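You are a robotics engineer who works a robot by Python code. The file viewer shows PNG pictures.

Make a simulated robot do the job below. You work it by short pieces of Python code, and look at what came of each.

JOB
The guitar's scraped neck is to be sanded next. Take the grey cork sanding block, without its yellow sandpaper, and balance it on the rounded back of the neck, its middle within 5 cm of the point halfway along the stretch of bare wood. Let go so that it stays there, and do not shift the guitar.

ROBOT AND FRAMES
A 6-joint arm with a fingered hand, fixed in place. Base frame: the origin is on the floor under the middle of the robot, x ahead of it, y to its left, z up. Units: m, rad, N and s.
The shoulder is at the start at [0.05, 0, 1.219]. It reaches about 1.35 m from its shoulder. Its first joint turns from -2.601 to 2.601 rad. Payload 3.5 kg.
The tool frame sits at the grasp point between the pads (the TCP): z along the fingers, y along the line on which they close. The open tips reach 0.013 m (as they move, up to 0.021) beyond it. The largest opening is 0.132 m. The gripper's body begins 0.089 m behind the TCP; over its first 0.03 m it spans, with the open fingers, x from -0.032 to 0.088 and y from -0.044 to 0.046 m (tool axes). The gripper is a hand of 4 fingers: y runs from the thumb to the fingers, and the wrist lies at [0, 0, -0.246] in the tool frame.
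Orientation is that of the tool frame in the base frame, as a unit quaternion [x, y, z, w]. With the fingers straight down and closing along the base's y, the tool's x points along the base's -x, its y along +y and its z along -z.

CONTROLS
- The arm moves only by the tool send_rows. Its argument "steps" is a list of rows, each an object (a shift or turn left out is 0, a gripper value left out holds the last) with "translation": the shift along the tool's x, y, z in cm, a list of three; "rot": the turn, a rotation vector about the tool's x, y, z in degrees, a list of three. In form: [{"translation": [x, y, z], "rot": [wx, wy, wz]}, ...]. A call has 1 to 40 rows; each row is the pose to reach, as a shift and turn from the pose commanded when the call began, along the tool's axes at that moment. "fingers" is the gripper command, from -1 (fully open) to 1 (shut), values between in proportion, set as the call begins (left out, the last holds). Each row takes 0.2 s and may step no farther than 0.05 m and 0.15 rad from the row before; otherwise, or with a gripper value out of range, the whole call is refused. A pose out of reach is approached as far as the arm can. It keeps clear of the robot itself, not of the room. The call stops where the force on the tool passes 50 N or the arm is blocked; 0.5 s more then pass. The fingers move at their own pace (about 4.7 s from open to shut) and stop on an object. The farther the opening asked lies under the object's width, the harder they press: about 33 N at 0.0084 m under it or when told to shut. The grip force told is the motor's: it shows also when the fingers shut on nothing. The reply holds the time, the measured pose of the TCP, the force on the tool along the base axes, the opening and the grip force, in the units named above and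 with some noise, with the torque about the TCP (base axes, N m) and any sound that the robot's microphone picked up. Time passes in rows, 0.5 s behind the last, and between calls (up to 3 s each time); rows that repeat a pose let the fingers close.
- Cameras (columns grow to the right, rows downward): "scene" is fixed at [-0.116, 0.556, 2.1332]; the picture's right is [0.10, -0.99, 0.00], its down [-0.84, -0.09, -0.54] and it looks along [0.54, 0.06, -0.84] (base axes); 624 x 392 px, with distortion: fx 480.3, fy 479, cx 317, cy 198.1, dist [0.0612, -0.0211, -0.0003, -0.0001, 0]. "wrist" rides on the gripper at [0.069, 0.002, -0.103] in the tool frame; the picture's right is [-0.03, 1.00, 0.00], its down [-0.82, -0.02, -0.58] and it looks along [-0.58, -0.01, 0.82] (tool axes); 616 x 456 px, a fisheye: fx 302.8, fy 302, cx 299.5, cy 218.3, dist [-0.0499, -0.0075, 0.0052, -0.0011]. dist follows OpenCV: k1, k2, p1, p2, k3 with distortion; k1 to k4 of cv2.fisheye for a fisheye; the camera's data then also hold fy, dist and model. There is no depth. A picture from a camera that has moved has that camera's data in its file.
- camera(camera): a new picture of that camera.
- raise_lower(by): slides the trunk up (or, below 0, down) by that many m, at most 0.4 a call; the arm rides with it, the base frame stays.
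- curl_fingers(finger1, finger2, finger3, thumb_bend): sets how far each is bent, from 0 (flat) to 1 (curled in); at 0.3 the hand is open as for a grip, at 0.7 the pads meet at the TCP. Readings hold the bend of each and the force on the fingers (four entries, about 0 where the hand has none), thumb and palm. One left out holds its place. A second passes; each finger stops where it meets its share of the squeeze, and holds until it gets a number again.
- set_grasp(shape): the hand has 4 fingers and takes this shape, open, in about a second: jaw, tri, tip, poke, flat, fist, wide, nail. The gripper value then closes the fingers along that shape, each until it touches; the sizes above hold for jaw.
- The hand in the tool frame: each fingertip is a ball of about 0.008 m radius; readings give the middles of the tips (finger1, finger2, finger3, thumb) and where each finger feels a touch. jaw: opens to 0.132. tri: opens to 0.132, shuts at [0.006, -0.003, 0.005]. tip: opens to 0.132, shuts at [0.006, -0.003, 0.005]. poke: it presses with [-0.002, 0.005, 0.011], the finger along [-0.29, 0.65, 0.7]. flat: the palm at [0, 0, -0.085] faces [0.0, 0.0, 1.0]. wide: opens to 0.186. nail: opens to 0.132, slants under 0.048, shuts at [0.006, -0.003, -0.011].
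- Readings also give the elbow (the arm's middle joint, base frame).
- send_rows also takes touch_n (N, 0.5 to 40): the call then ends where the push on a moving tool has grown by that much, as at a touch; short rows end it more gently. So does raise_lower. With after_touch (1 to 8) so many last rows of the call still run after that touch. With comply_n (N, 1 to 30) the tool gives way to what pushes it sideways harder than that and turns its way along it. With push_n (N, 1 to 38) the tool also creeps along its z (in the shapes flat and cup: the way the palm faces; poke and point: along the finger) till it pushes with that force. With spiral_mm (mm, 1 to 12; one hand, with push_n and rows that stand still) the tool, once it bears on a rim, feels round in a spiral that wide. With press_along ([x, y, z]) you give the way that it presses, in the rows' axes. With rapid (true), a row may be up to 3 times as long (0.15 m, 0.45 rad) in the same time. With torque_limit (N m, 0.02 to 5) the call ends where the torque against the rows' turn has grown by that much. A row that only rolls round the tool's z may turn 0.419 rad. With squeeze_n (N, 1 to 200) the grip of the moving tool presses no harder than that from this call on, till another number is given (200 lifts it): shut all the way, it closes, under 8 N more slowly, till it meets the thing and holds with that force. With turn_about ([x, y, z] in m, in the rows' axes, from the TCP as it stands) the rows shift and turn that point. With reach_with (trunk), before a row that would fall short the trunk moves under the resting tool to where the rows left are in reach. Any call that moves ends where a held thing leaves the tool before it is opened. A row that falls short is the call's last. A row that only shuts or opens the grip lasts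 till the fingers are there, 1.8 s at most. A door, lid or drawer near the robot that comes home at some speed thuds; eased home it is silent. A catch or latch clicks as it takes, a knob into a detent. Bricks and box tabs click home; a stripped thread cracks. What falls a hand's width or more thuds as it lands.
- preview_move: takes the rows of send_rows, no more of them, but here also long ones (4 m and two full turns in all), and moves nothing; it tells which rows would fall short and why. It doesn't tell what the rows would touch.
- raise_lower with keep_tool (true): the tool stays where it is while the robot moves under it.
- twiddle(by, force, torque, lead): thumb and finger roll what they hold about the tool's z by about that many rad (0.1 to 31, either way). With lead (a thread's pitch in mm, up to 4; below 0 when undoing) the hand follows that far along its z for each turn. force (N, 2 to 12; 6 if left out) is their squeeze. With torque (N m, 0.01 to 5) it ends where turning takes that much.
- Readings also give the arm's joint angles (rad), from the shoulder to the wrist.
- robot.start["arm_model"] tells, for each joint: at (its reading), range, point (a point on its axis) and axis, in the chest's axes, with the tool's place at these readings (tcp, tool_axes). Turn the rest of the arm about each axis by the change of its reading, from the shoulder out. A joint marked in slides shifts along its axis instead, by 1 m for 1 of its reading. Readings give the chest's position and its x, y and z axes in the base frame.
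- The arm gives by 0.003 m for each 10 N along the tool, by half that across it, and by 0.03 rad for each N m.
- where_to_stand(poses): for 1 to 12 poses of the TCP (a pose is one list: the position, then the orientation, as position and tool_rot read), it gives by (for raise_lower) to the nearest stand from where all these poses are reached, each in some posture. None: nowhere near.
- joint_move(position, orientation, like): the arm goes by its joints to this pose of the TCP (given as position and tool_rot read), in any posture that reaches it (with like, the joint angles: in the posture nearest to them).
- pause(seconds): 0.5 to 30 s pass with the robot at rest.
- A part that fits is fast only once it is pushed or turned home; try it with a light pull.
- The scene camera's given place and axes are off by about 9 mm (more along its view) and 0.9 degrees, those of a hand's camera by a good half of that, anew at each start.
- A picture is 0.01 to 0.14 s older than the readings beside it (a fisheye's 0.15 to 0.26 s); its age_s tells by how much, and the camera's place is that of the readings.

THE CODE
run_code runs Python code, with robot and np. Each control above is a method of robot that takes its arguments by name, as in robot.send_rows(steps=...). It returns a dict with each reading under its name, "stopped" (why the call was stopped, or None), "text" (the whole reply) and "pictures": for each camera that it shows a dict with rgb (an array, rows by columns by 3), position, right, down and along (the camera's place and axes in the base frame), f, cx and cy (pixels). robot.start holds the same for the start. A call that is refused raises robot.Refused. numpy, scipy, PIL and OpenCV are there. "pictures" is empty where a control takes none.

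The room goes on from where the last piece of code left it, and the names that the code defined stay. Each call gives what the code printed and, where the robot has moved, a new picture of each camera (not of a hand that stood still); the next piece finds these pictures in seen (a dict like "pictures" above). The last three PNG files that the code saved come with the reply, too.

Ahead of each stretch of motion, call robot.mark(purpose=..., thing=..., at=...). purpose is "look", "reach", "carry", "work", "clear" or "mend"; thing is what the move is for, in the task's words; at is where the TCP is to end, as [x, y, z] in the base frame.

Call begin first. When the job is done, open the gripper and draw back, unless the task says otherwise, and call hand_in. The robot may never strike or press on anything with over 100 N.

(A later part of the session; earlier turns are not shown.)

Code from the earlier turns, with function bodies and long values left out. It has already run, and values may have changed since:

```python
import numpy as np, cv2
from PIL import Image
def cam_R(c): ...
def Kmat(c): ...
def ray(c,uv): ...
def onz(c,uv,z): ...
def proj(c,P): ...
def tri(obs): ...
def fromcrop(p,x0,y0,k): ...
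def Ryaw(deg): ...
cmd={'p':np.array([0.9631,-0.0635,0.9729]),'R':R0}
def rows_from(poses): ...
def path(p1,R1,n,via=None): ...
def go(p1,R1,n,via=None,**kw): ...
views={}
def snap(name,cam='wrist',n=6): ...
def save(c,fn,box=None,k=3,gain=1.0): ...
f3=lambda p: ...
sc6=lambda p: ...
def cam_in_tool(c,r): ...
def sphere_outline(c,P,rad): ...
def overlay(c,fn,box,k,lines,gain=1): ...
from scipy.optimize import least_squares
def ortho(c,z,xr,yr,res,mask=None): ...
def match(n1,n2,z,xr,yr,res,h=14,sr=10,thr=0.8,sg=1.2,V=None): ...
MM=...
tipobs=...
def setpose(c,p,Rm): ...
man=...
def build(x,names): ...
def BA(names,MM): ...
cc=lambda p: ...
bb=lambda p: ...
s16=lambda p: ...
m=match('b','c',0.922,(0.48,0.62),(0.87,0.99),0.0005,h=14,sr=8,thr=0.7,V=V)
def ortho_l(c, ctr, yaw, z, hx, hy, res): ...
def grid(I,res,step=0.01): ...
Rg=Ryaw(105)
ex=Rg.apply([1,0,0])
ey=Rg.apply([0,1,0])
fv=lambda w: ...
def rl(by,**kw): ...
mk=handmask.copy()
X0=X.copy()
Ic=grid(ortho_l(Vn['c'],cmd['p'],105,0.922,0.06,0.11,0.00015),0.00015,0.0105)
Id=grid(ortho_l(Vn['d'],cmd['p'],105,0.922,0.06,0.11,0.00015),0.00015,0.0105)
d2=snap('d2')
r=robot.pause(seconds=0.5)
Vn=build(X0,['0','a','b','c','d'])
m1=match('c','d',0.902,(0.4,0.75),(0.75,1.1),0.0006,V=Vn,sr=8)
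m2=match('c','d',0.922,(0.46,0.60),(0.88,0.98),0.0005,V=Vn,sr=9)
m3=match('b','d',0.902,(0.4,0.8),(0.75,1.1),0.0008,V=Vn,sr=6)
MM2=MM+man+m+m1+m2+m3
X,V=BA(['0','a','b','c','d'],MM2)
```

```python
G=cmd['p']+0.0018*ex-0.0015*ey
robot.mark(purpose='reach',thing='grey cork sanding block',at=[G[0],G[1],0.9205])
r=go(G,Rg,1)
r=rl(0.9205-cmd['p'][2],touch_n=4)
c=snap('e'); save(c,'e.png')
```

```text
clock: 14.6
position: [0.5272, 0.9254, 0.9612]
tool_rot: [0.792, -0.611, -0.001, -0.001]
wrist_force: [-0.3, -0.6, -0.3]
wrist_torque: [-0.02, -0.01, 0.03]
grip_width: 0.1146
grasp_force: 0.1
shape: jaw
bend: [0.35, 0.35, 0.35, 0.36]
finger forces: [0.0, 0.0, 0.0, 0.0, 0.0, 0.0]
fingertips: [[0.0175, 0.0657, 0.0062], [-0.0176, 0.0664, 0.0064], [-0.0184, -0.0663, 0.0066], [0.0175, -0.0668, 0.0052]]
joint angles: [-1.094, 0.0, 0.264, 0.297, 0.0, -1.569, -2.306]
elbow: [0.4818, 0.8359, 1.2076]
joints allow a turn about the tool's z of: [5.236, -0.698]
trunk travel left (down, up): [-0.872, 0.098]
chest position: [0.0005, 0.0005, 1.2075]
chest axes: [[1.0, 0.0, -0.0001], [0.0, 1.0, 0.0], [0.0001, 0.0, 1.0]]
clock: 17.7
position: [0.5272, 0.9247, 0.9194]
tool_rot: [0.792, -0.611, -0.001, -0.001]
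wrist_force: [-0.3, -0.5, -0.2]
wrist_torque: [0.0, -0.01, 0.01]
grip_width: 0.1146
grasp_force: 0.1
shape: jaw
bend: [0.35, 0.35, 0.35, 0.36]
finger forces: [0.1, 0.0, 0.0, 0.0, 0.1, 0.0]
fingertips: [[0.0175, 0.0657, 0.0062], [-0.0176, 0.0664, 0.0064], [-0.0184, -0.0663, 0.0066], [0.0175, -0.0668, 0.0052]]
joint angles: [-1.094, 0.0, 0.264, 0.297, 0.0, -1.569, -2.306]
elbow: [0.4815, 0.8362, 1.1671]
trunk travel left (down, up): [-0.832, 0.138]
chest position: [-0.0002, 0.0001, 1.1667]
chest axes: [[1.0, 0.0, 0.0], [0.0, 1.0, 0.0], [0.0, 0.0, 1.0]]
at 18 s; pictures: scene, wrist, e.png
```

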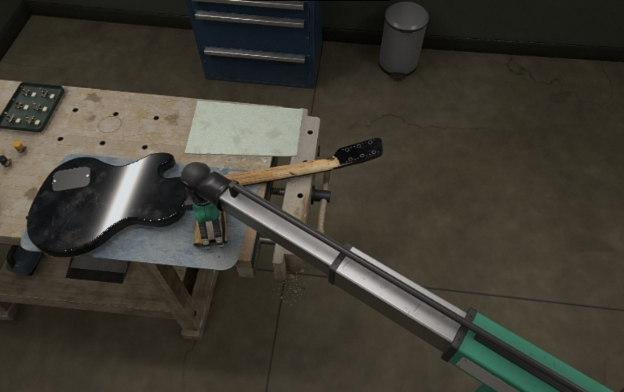

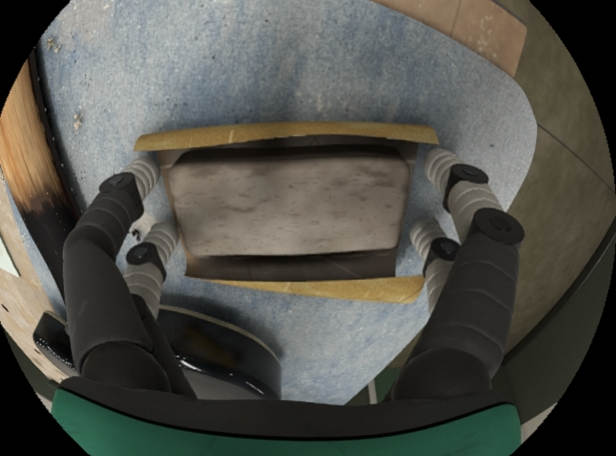

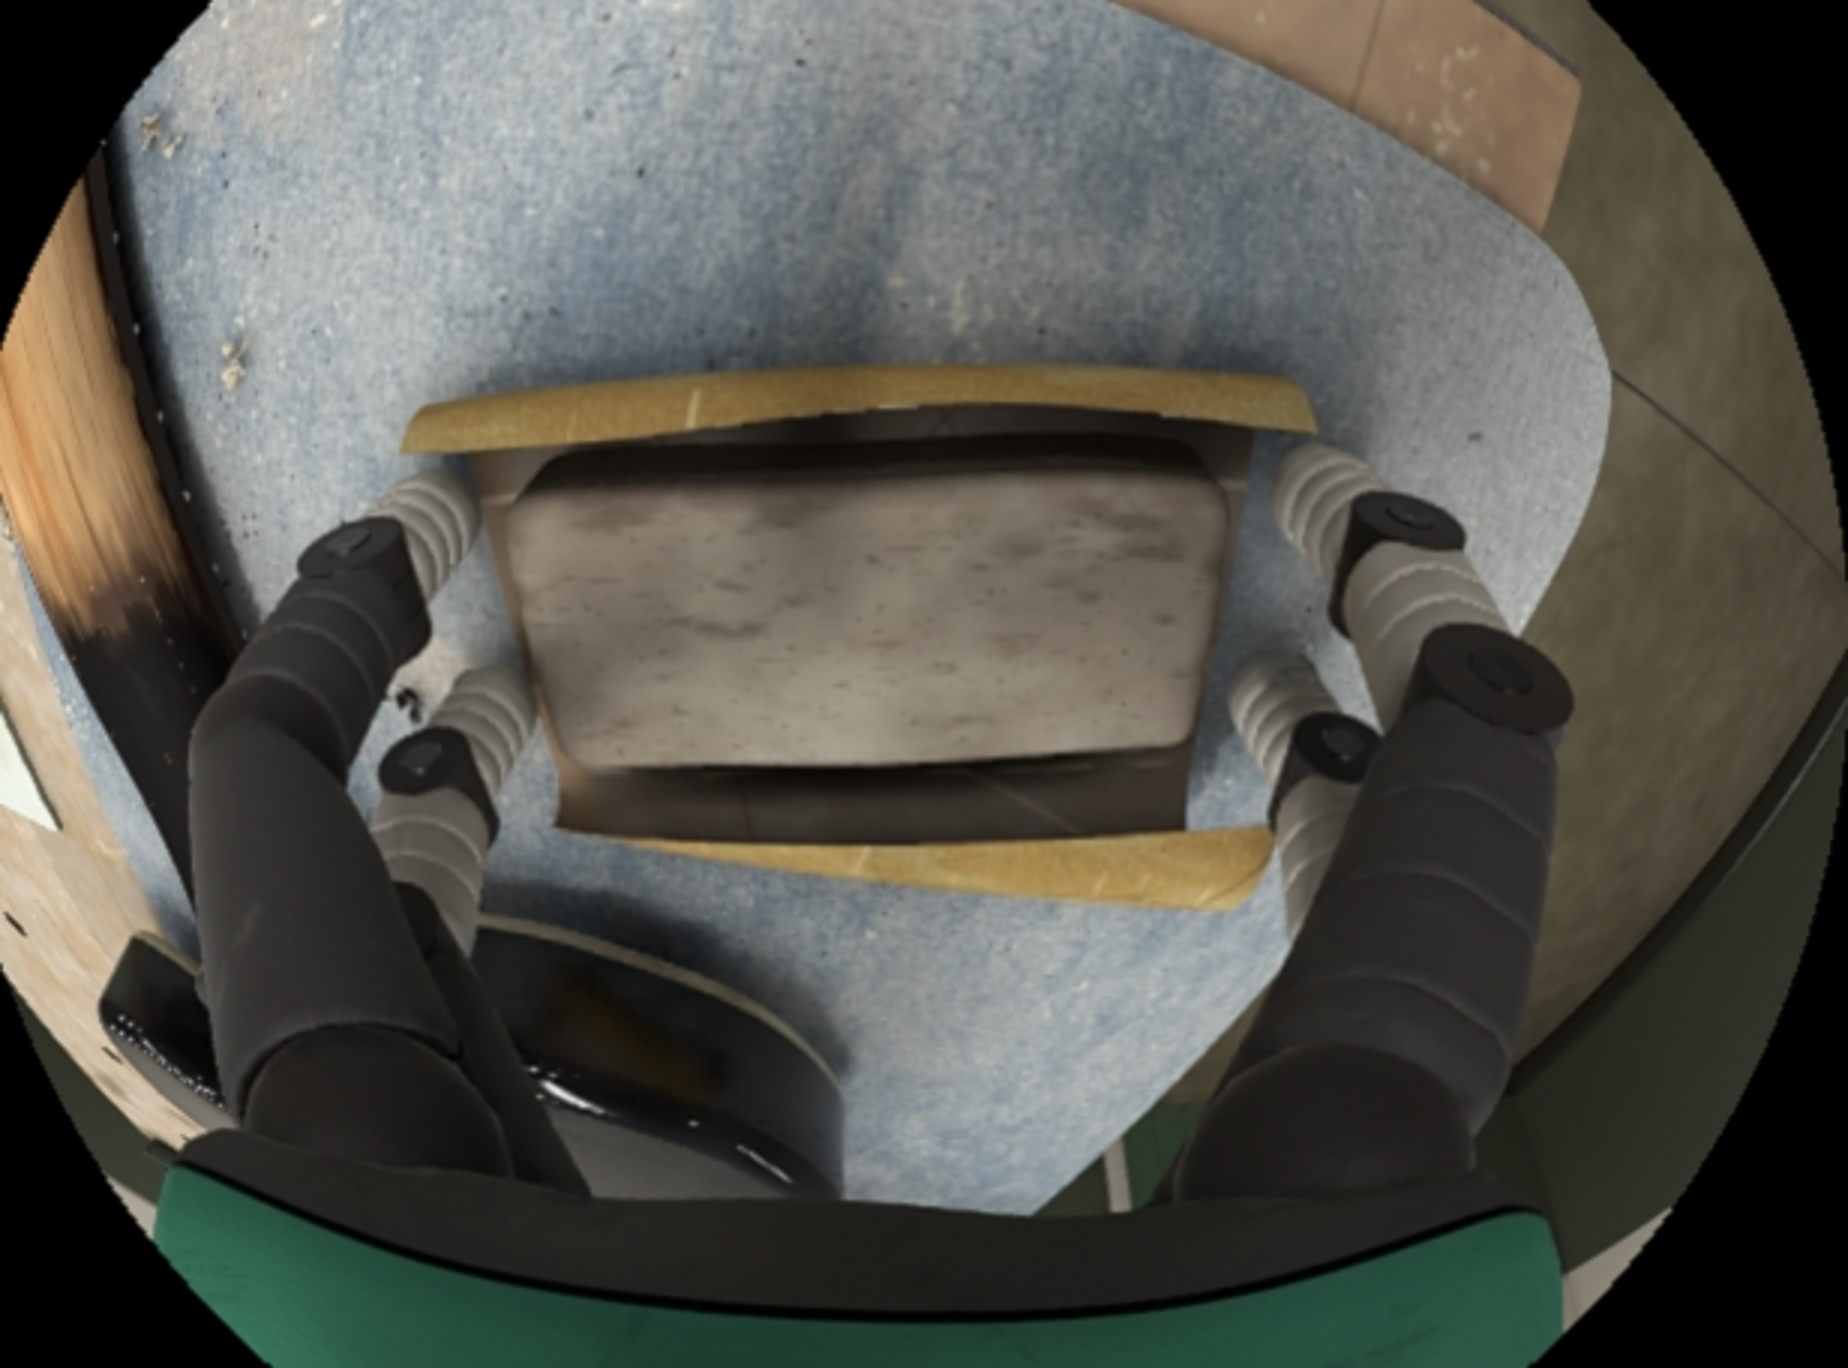

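```python
robot.mark(purpose='reach',thing='grey cork sanding block',at=cmd['p'].tolist())
r=robot.send_rows(steps=[{'translation':[0,0,0]}],fingers=1,squeeze_n=5);print(r['text'])
c=snap('f'); save(c,'f.png',(70,100,540,340),4)
```

```text
clock: 19.2
position: [0.5272, 0.9247, 0.9195]
tool_rot: [0.792, -0.611, -0.001, -0.001]
wrist_force: [0.4, 0.2, 0.0]
mean force: [-0.17, 0.21, 0.13]
wrist_torque: [-0.04, 0.04, -0.03]
grip_width: 0.0973
grasp_force: 4.6
shape: jaw
bend: [0.41, 0.41, 0.4, 0.4]
finger forces: [3.7, 3.8, 4.3, 0.0, 3.0, 0.0]
fingertips: [[0.0172, 0.0553, 0.0055], [-0.0179, 0.0556, 0.0052], [-0.0179, -0.0573, 0.005], [0.0179, -0.0573, 0.0045]]
touch: [[0.0176, 0.0487, 0.005], [-0.0172, 0.0499, 0.0055], [-0.0192, -0.0512, 0.0051], [0.018, -0.051, 0.0057]]
joint angles: [-1.094, 0.0, 0.264, 0.297, 0.0, -1.569, -2.306]
elbow: [0.4807, 0.8354, 1.1669]
joints allow a turn about the tool's z of: [5.236, -0.698]
trunk travel left (down, up): [-0.832, 0.138]
chest position: [-0.0002, 0.0001, 1.1668]
chest axes: [[1.0, 0.0, 0.0], [0.0, 1.0, 0.0], [0.0, 0.0, 1.0]]
at 19 s; pictures: scene, wrist, f.png
```

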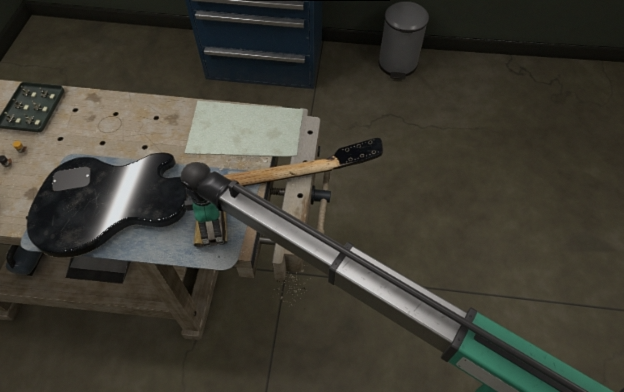

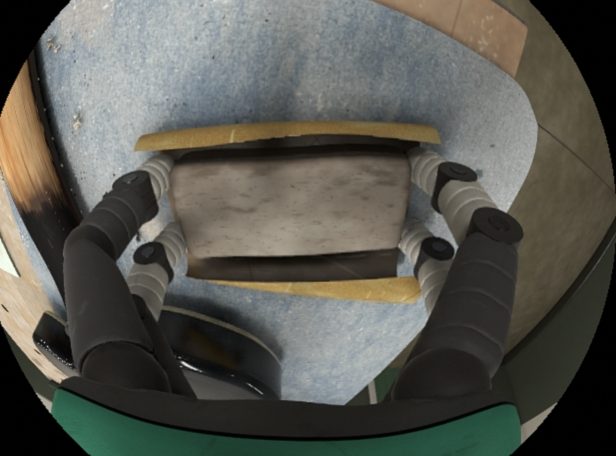

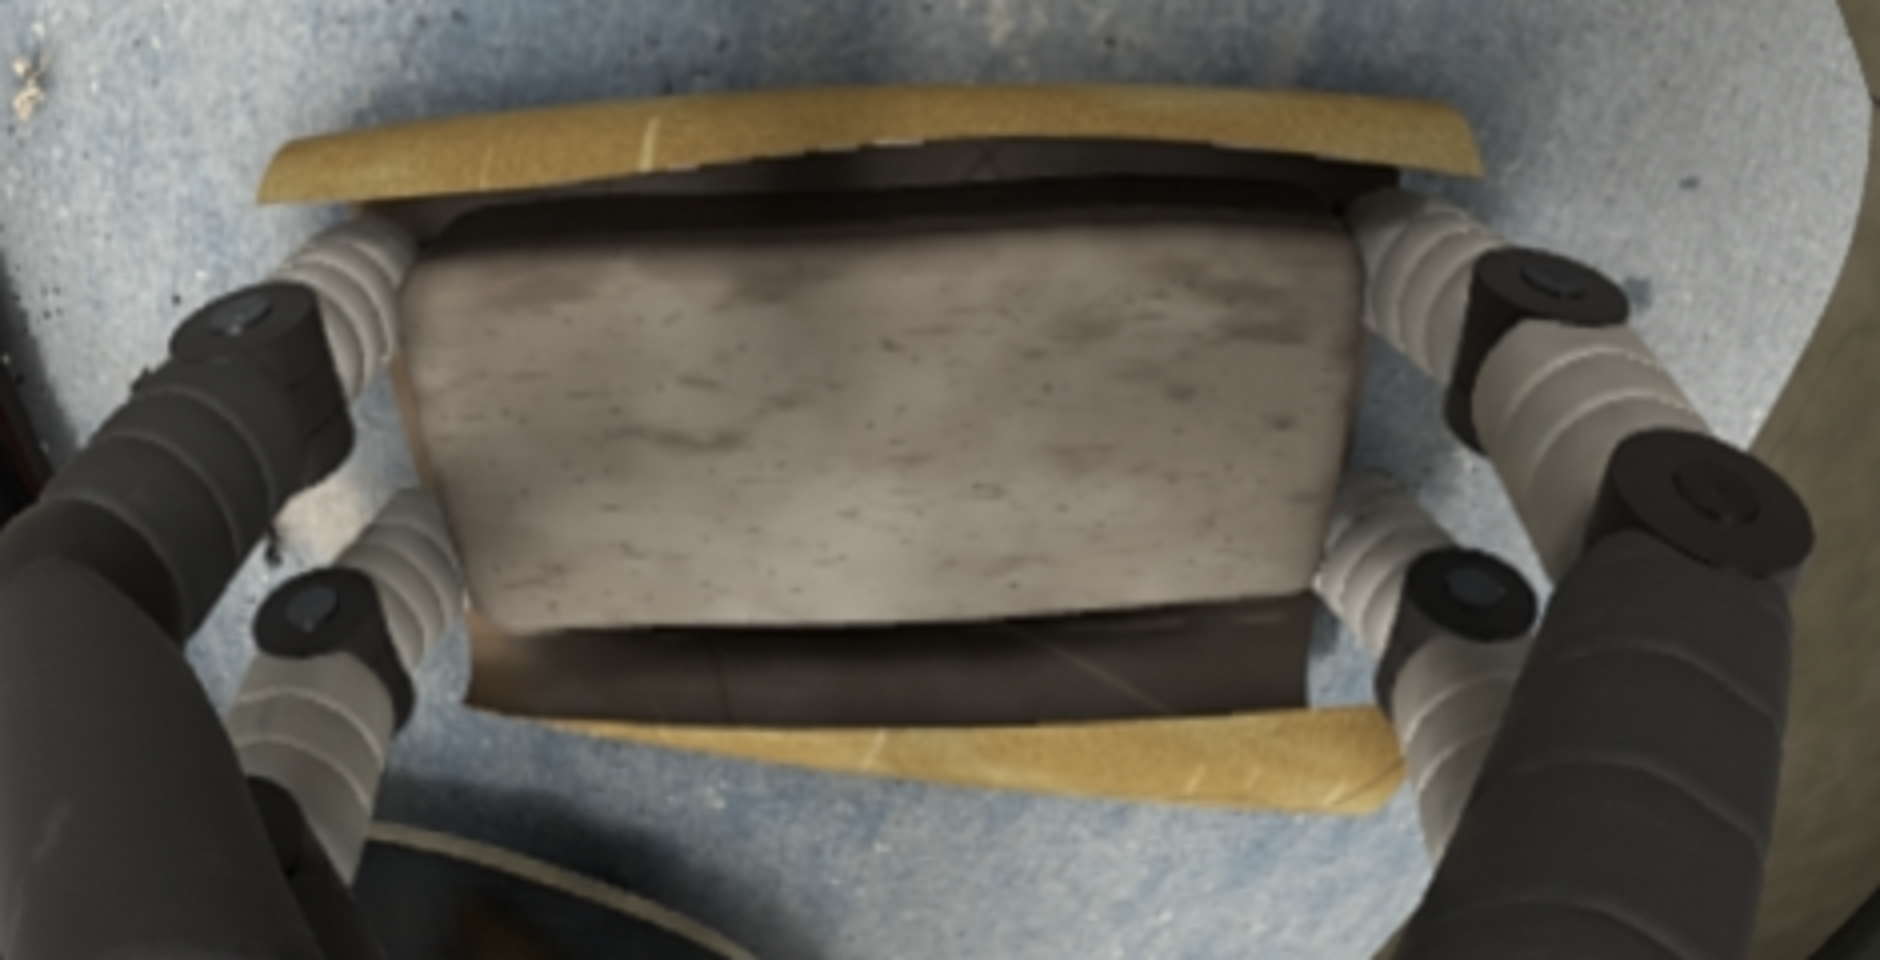

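```python
Nc=np.array([0.735,0.765])
ims=[]
for n in ['a','b','c','S']:
    I=ortho_l(V[n],Nc,108,0.932,0.25,0.05,0.0003); ims.append(grid(I,0.0003,0.03))
Image.fromarray(np.hstack(ims)).save('o.png')
print(ims[0].shape)
```

```text
(1667, 334, 3)
at 19 s; pictures: o.png
```

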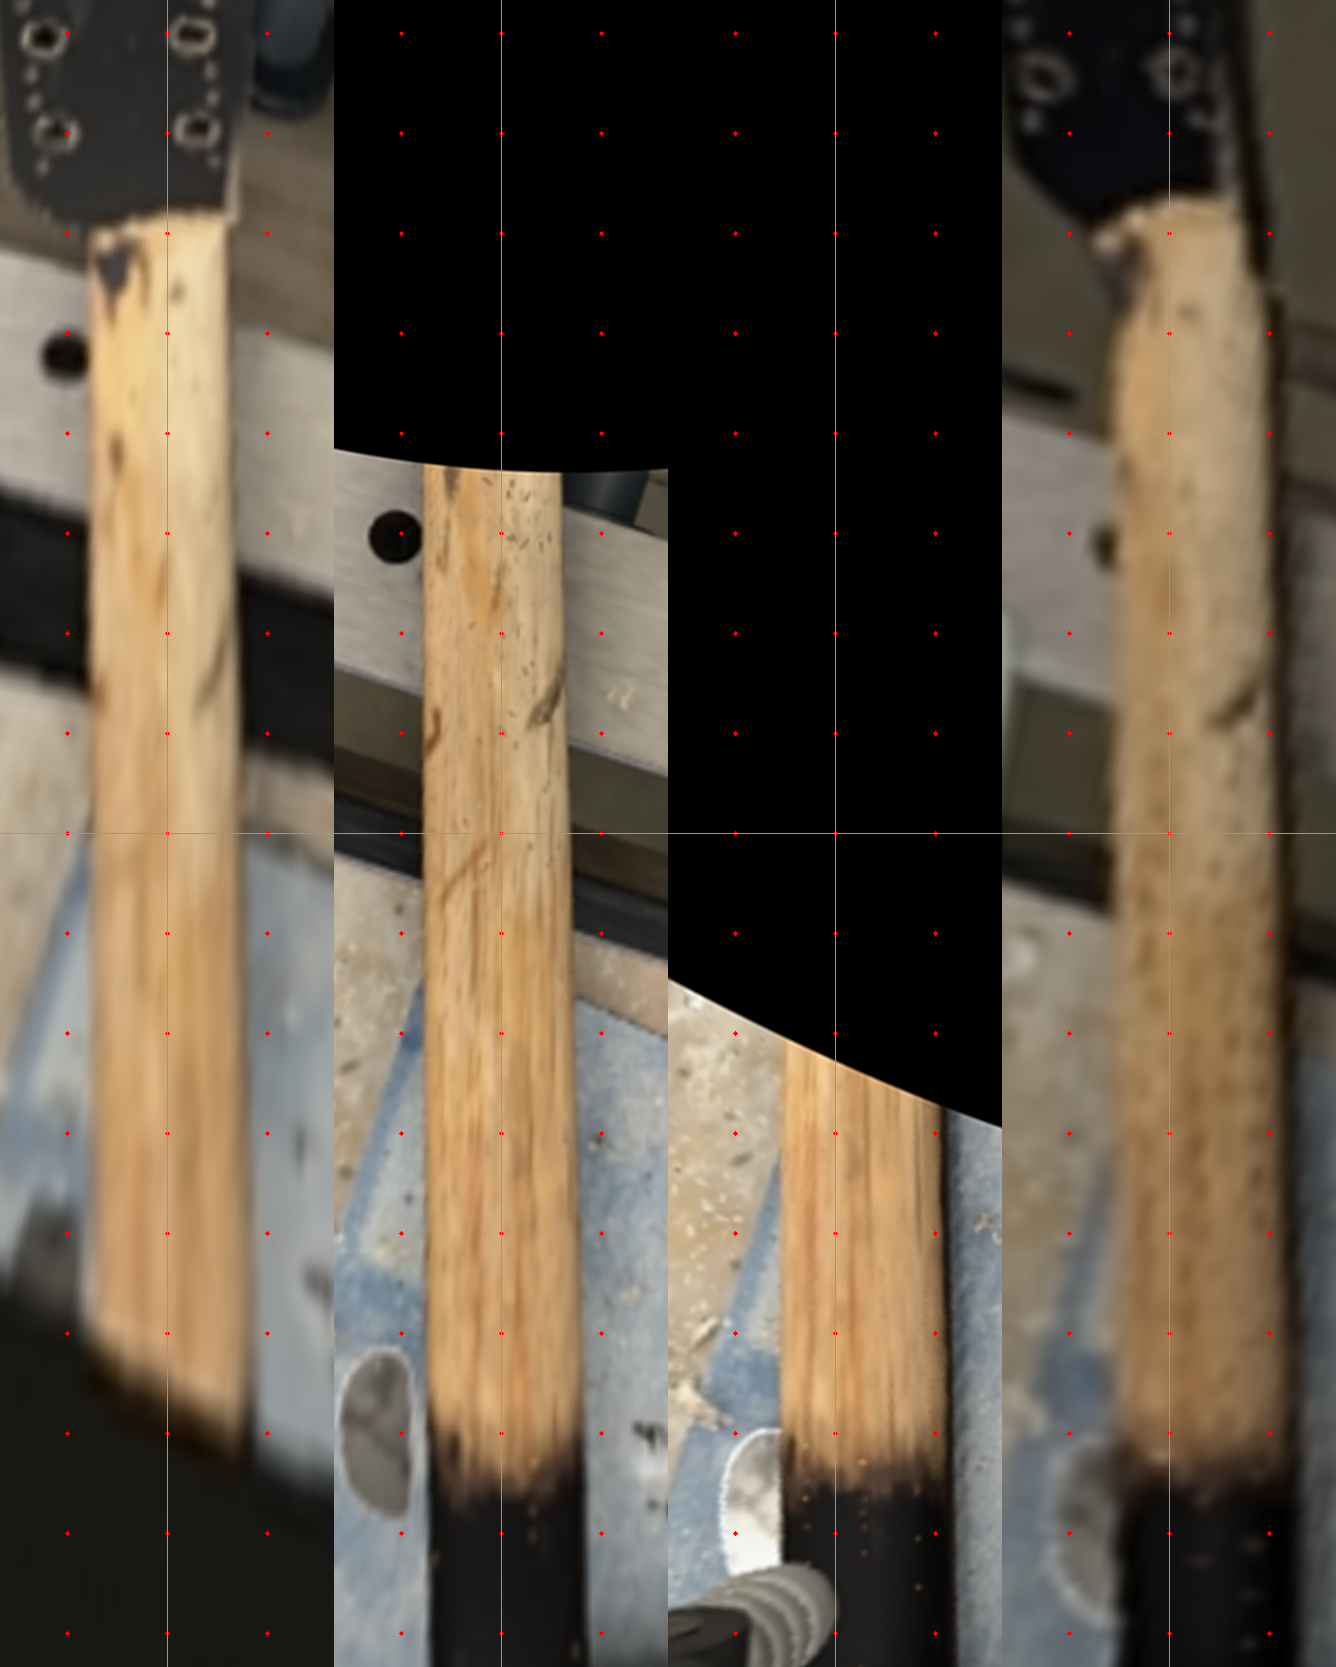

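```python
robot.mark(purpose='carry',thing='grey cork sanding block',at=(cmd['p']+[0,0,0.055]).tolist())
r=rl(0.055)
```

```text
clock: 20.4
position: [0.5279, 0.9254, 0.9759]
tool_rot: [0.792, -0.611, -0.001, -0.001]
wrist_force: [-0.1, 0.0, 0.4]
wrist_torque: [0.0, -0.01, -0.02]
grip_width: 0.0972
grasp_force: 4.7
shape: jaw
bend: [0.41, 0.41, 0.4, 0.4]
finger forces: [3.7, 3.8, 4.4, 0.0, 2.9, 0.0]
fingertips: [[0.0172, 0.0553, 0.0055], [-0.0179, 0.0556, 0.0052], [-0.0179, -0.0573, 0.005], [0.0179, -0.0573, 0.0045]]
touch: [[0.0182, 0.0482, 0.0051], [-0.0165, 0.0499, 0.0055], [-0.0189, -0.0511, 0.0051], [0.0177, -0.051, 0.0051]]
joint angles: [-1.094, 0.0, 0.264, 0.297, 0.0, -1.569, -2.306]
elbow: [0.4806, 0.8386, 1.2226]
trunk travel left (down, up): [-0.887, 0.083]
chest position: [0.0002, -0.0001, 1.2214]
chest axes: [[1.0, 0.0, 0.0], [0.0, 1.0, -0.0001], [0.0, 0.0001, 1.0]]
at 20 s; pictures: scene, wrist
```

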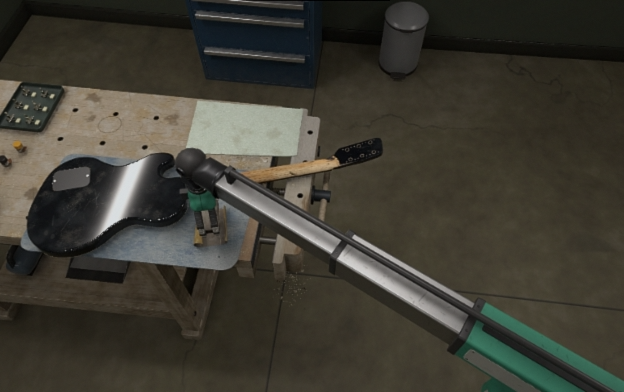

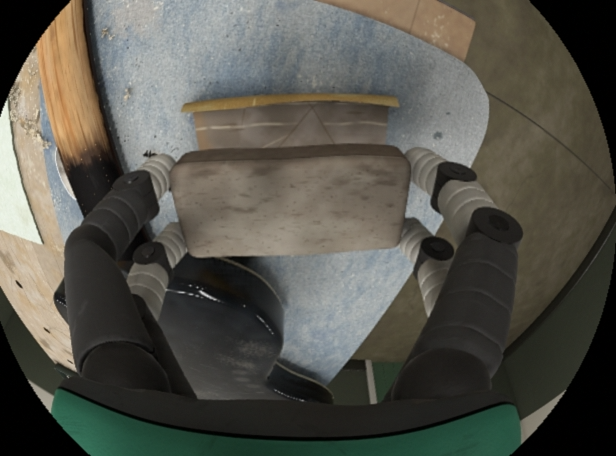

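```python
Rn=Ryaw(108.8);nx=Rn.apply([1,0,0]);ny=Rn.apply([0,1,0])
Nm=np.array([0.735,0.765,cmd['p'][2]])-0.0013*ny-0.002*nx
T=Nm+0.0009*ny
robot.mark(purpose='carry',thing='grey cork sanding block',at=[T[0],T[1],0.947])
r=go(T,Rn,12)
r=robot.pause(seconds=0.5);print(r['text'])
c=snap('g'); save(c,'g.png')
```

```text
clock: 23.2
position: [0.7335, 0.7657, 0.9758]
tool_rot: [0.813, -0.582, 0.0, -0.001]
wrist_force: [-0.1, 1.0, -0.5]
wrist_torque: [0.02, 0.03, -0.02]
grip_width: 0.0972
grasp_force: 5.1
shape: jaw
bend: [0.41, 0.41, 0.4, 0.4]
finger forces: [3.7, 3.7, 4.4, 0.0, 3.1, 0.1]
fingertips: [[0.0172, 0.0553, 0.0055], [-0.0179, 0.0556, 0.0052], [-0.0179, -0.0573, 0.005], [0.0179, -0.0573, 0.0045]]
touch: [[0.0175, 0.0488, 0.0048], [-0.0165, 0.0503, 0.0045], [-0.0185, -0.0511, 0.0047], [0.0177, -0.0515, 0.0043]]
joint angles: [-0.841, 0.0, 0.257, 0.288, 0.0, -1.567, -2.63]
elbow: [0.6674, 0.6887, 1.2223]
joints allow a turn about the tool's z of: [5.585, -0.349]
trunk travel left (down, up): [-0.887, 0.083]
chest position: [0.0003, -0.0002, 1.2214]
chest axes: [[1.0, 0.0, -0.0001], [0.0, 1.0, 0.0], [0.0001, 0.0, 1.0]]
clock: 23.7
position: [0.7332, 0.766, 0.9758]
tool_rot: [0.814, -0.582, 0.0, -0.001]
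wrist_force: [0.0, -0.5, -0.4]
mean force: [-0.08, -0.32, -0.24]
wrist_torque: [-0.01, 0.03, 0.0]
grip_width: 0.0972
grasp_force: 4.7
shape: jaw
bend: [0.41, 0.41, 0.4, 0.4]
finger forces: [3.6, 3.7, 4.4, 0.1, 3.0, 0.0]
fingertips: [[0.0172, 0.0553, 0.0055], [-0.0179, 0.0556, 0.0052], [-0.0179, -0.0573, 0.005], [0.0179, -0.0573, 0.0045]]
touch: [[0.018, 0.0483, 0.0049], [-0.0169, 0.05, 0.0049], [-0.018, -0.0514, 0.0055], [0.0182, -0.0505, 0.0041]]
joint angles: [-0.843, 0.0, 0.257, 0.288, 0.0, -1.567, -2.63]
elbow: [0.6674, 0.6887, 1.2223]
trunk travel left (down, up): [-0.887, 0.083]
chest position: [0.0002, -0.0002, 1.2214]
chest axes: [[1.0, 0.0, 0.0], [0.0, 1.0, 0.0], [0.0, 0.0, 1.0]]
at 24 s; pictures: scene, wrist, g.png
```

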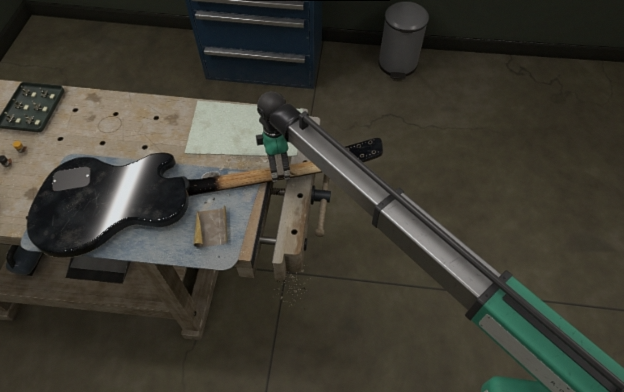

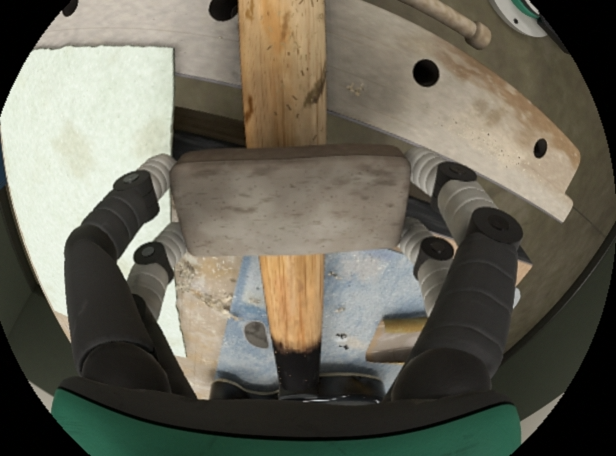

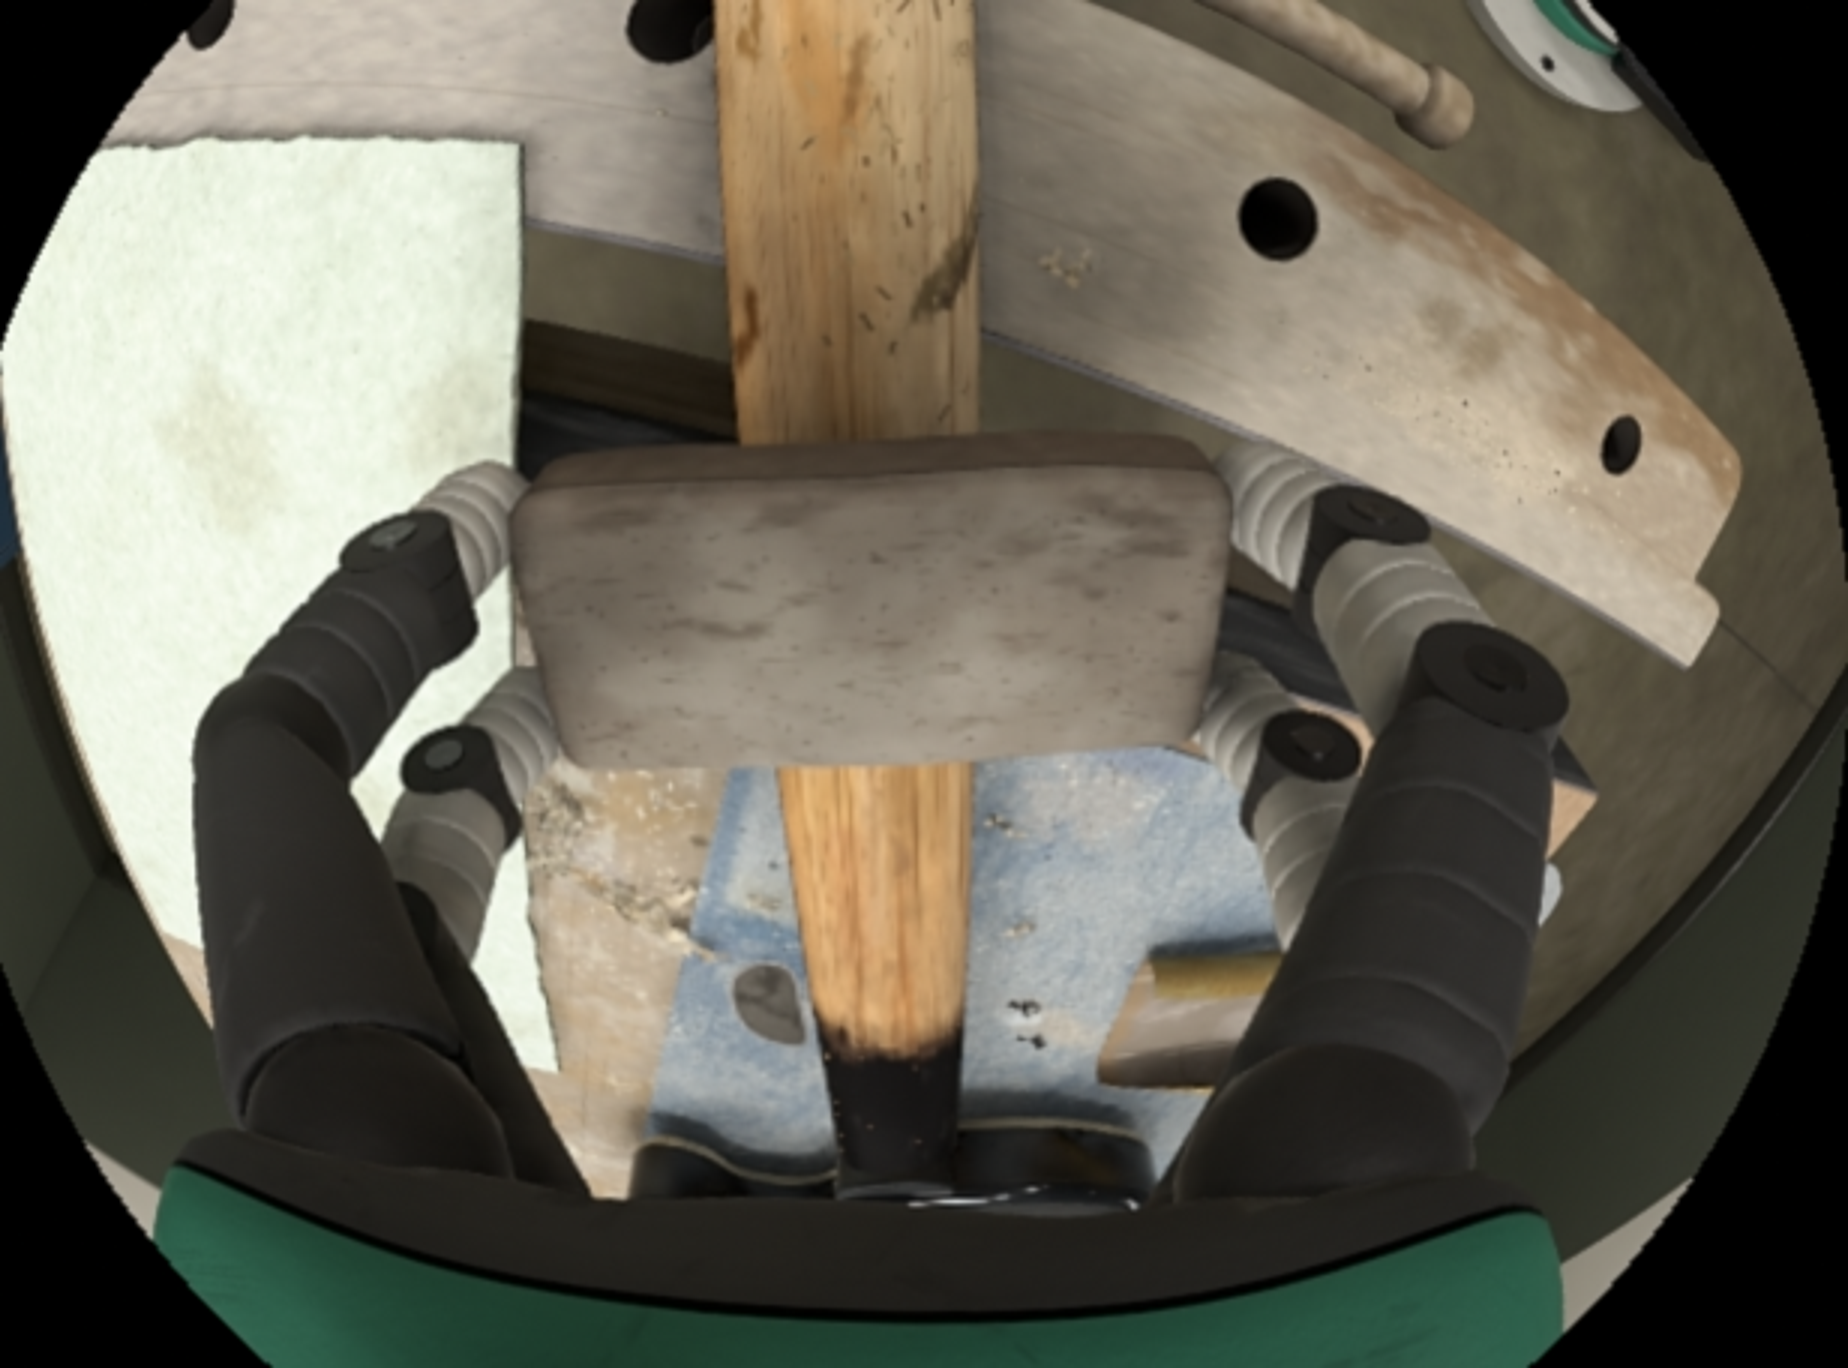

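```python
mg=mk.copy();cv2.fillPoly(mg,[np.array([[120,160],[165,145],[400,136],[450,145],[440,300],[395,258],[190,262],[170,310]])],0)
views['g']['mask']=mg;views['e']['mask']=mk
names=['0','a','b','c','d','e','g']
Vn=build(np.r_[X,np.zeros(12)],names)
m4=match('b','g',0.9,(0.45,1.0),(0.62,1.05),0.0007,V=Vn,sr=8)
m5=match('b','g',0.925,(0.62,0.82),(0.62,1.0),0.0005,V=Vn,sr=8)
m6=match('d','e',0.902,(0.4,0.75),(0.75,1.1),0.0005,V=Vn,sr=8)
m7=match('c','g',0.902,(0.5,0.85),(0.75,1.05),0.0008,V=Vn,sr=6)
print(len(m4),len(m5),len(m6),len(m7))
MM3=MM2+m4+m5+m6+m7
def BA2(names,MM):
    groups={}
    for q in MM: groups.setdefault((q[0],q[2],q[4]==0),[]).append((q[1],q[3]))
    groups={k:(np.array([a for a,b in v]),np.array([b for a,b in v])) for k,v in groups.items()}
    def res(x,show=False):
        V=build(x,names);out=[]
        for (n1,n2,fl),(u1,u2) in groups.items():
            d1,d2=ray(V[n1],u1),ray(V[n2],u2);p1,p2=V[n1]['position'],V[n2]['position']
            if fl:
                P=(onz(V[n1],u1,0)+onz(V[n2],u2,0))/2
                e=np.r_[(proj(V[n1],P)-u1).ravel(),(proj(V[n2],P)-u2).ravel()]
            else:
                bl=(p2-p1);n_1=np.cross(bl,d1);n_2=np.cross(bl,d2)
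                e=(n_1*d2).sum(1)/np.sqrt((n_1**2).sum(1)/V[n2]['f']**2+(n_2**2).sum(1)/V[n1]['f']**2)
            if show: print(n1,n2,fl,len(u1),np.median(np.abs(e)).round(2),end='; ')
            e=e/0.2; out.append(np.sign(e)*np.sqrt(2*np.log1p(e*e/2)))
        for Pt,uv in tipobs:
            d=ray(V['T'],uv);e=np.linalg.norm(np.cross(d,Pt-V['T']['position']),axis=1)-0.008-x[12]
            out.append(e/0.001)
        out+= [x[0:3]/0.004,x[3:6]/0.008,x[6:9]/0.008,x[9:12]/0.012,x[12:13]/0.0007]
        for i in range(len(names)): out+=[x[13+6*i:16+6*i]/np.array([0.001,0.001,0.0004]),x[16+6*i:19+6*i]/np.array([0.002,0.002,0.005])]
        return np.concatenate(out)
    o=least_squares(res,np.zeros(13+6*len(names)),x_scale=0.001)
    res(o.x,True);sd=np.sqrt(np.diag(np.linalg.inv(o.jac.T@o.jac)))
    print('\nx',o.x[:13]*1000);print('sd',sd[:13]*1000);print(o.x[13:].reshape(-1,6)*1000)
    return o.x,build(o.x,names)
X,V=BA2(names,MM3)
O=np.array([Nm[0],Nm[1],0.])
loc=lambda P: np.c_[(P-O)@nx,(P-O)@ny,P[:,2]]
Pn=np.array([tri([(V[q[0]],q[1]),(V[q[2]],q[3])])[0] for q in m5]);L=loc(Pn);print((L[np.abs(L[:,1])<0.02][np.argsort(L[np.abs(L[:,1])<0.02][:,1])]*1000).round(1))
def samp(c,xs,ys,z):
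    Xg,Yg=np.meshgrid(xs,ys,indexing='ij');Zg=z+0*Xg
    P=O+Xg.reshape(-1,1)*nx+Yg.reshape(-1,1)*ny;P[:,2]=Zg.ravel()
    uv=proj(c,P).astype(np.float32).reshape(*Xg.shape,2)
    return cv2.remap(c['rgb'].astype(np.float32),uv[...,0],uv[...,1],cv2.INTER_CUBIC)
Image.fromarray(np.hstack([grid(ortho_l(V['g'],Nm,108.8,0.912,0.12,0.06,0.00015),0.00015,0.0105),grid(ortho_l(V['g'],Nm,108.8,0.9223+0.055,0.12,0.06,0.00015),0.00015,0.0105)])).save('o.png')
```

```text
136 21 204 18
0 a True 84 0.06; S a True 5 0.07; S 0 True 1 0.06; b c False 47 0.09; a b False 11 0.8; S b False 8 0.19; S c False 10 0.12; a S False 8 0.06; b a False 2 0.11; b S False 1 0.44; c d False 175 0.05; b d False 23 0.04; b g False 157 0.06; d e False 204 0.04; c g False 18 0.03; 
x [  0.6756   3.8773  -2.7691   0.146    3.9245  -2.7168 -14.6787   0.8595
   7.5533  -5.6631  -4.0289   4.8572   0.2266]
sd [0.4253 0.4128 0.8803 1.4515 1.4016 2.013  2.3692 2.3877 2.6624 1.3847
 1.4719 1.3746 0.4045]
[[ 0.3108  0.8837 -0.2183  0.7847 -3.5706 -0.454 ]
 [-0.6959 -0.7189  0.4526 -1.9815  1.4707 -5.5899]
 [ 0.533   0.6594 -0.1558 -1.9426 -0.8972  0.8549]
 [ 2.2851 -1.2315  0.0113 -0.1961 -0.1179  5.1353]
 [-0.2629  0.2896  0.0628 -0.6813 -1.7833 -2.7247]
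 [-0.8617  0.1519 -0.0061  0.3541  0.129  -2.7101]
 [-1.0831 -0.043  -0.1265  1.2556  0.0534  4.7811]]
[[ 58.8 -12.6 935.4]
 [ 64.7  -8.2 932.7]
 [ 28.8  -6.8 925.9]
 [ 57.9  -4.7 928.2]
 [ 52.    0.6 928.8]
 [ 32.1   1.1 931.2]
 [ 61.    2.2 931.3]
 [ 40.2   2.3 933. ]
 [ 50.6   8.9 931.7]
 [ 34.7  15.1 927.1]]
at 24 s; pictures: o.png
```

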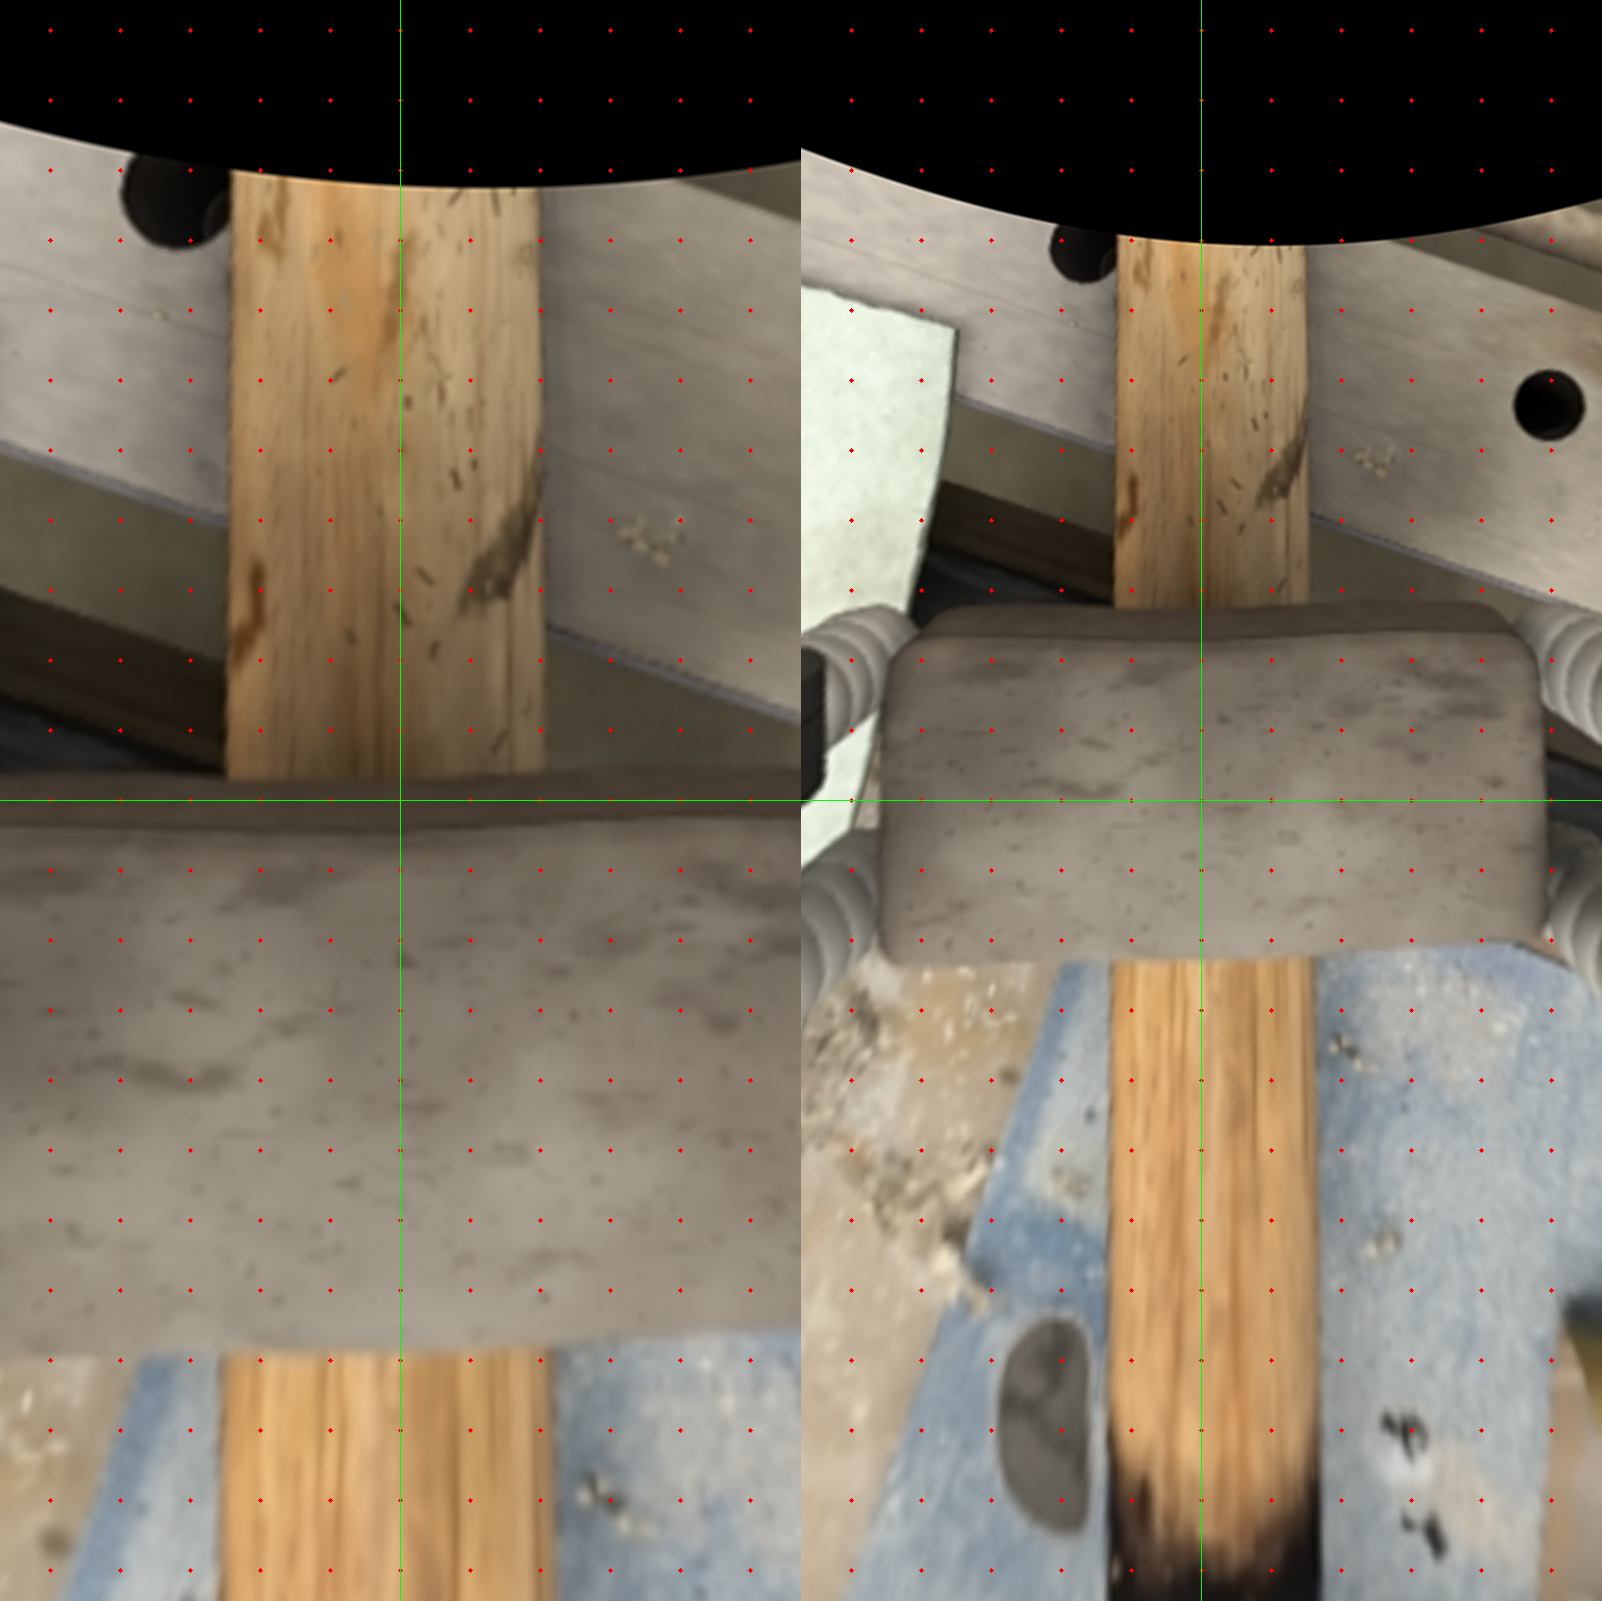

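```python
xs=np.arange(-0.18,-0.105,0.0005);ys=np.arange(-0.012,0.019,0.00025)
def hp(I):
    g=np.log(np.clip(I.mean(2),0,255)+10).astype(np.float32);return cv2.GaussianBlur(g,(0,0),2.0)-cv2.GaussianBlur(g,(0,0),7)
def surf(p,xs,ys):
    zt,sl,y0,k2,k4=p;Y=(ys[None,:]-y0)
    return zt+sl*(xs[:,None]+0.14)-k2*Y**2/2-k4*1e4*Y**4
def cost(p,prs_):
    Zs=surf(p,xs,ys);G={n:hp(samp(V[n],xs,ys,Zs))[6:-6,10:-10] for n in set(sum(prs_,()))};return -np.mean([np.corrcoef(G[a_].ravel(),G[b_].ravel())[0,1] for a_,b_ in prs_])
from scipy.optimize import minimize
for prs_ in [[('b','c')],[('g','c')],[('b','d')],[('b','c'),('g','c'),('b','d'),('g','d'),('c','d')]]:
    best=min(((cost([z,0,-0.001,k,0],prs_),z,k) for z in np.arange(0.922,0.94,0.001) for k in [20,35,50]))
    sc_=np.array([0.001,0.01,0.001,5,0.5]);p0=np.array([best[1],0,-0.001,best[2],0])
    o=minimize(lambda u:cost(p0+u*sc_,prs_),np.zeros(5),method='Nelder-Mead',options={'initial_simplex':np.vstack([np.zeros(5),np.eye(5)]),'xatol':0.01,'fatol':1e-5})
    print(prs_,o.fun,p0+o.x*sc_)
pfit=p0+o.x*sc_
# head-side crest from a, b, g, S
xs2=np.arange(0.03,0.085,0.0005)
for prs_ in [[('b','g')],[('a','b')],[('S','b')]]:
    out=[]
    for z in np.arange(0.922,0.94,0.0005):
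        Zs=surf([z,0,*pfit[2:]],xs2,ys);G={n:hp(samp(V[n],xs2,ys,Zs))[6:-6,10:-10] for n in prs_[0]}
        out.append((np.corrcoef(G[prs_[0][0]].ravel(),G[prs_[0][1]].ravel())[0,1],z))
    print(prs_,max(out))
ys3=np.arange(-0.022,0.022,0.00015);xs3=np.arange(-0.06,-0.21,-0.00015)
Image.fromarray(np.clip(np.hstack([samp(V[n],xs3,ys3,surf(pfit,xs3,ys3)) for n in 'bgcde']),0,255).astype(np.uint8)).save('o.png')
```

```text
[('b', 'c')] -0.9062658882805031 [ 0.9332 -0.0195 -0.0008 12.7591  2.7539]
[('g', 'c')] -0.9471393408697703 [ 0.9333 -0.0161 -0.0014 24.1964  0.9595]
[('b', 'd')] -0.6485611232938963 [ 0.9332 -0.0381  0.0001 30.1465  1.4578]
[('b', 'c'), ('g', 'c'), ('b', 'd'), ('g', 'd'), ('c', 'd')] -0.7816627165799854 [ 0.9332 -0.0372  0.0001 28.9325  1.8299]
[('b', 'g')] (np.float64(0.9587196346339005), np.float64(0.931499999999999))
[('a', 'b')] (np.float64(0.721565607329741), np.float64(0.9294999999999992))
[('S', 'b')] (np.float64(0.693814344687073), np.float64(0.9299999999999992))
at 24 s; pictures: o.png
```

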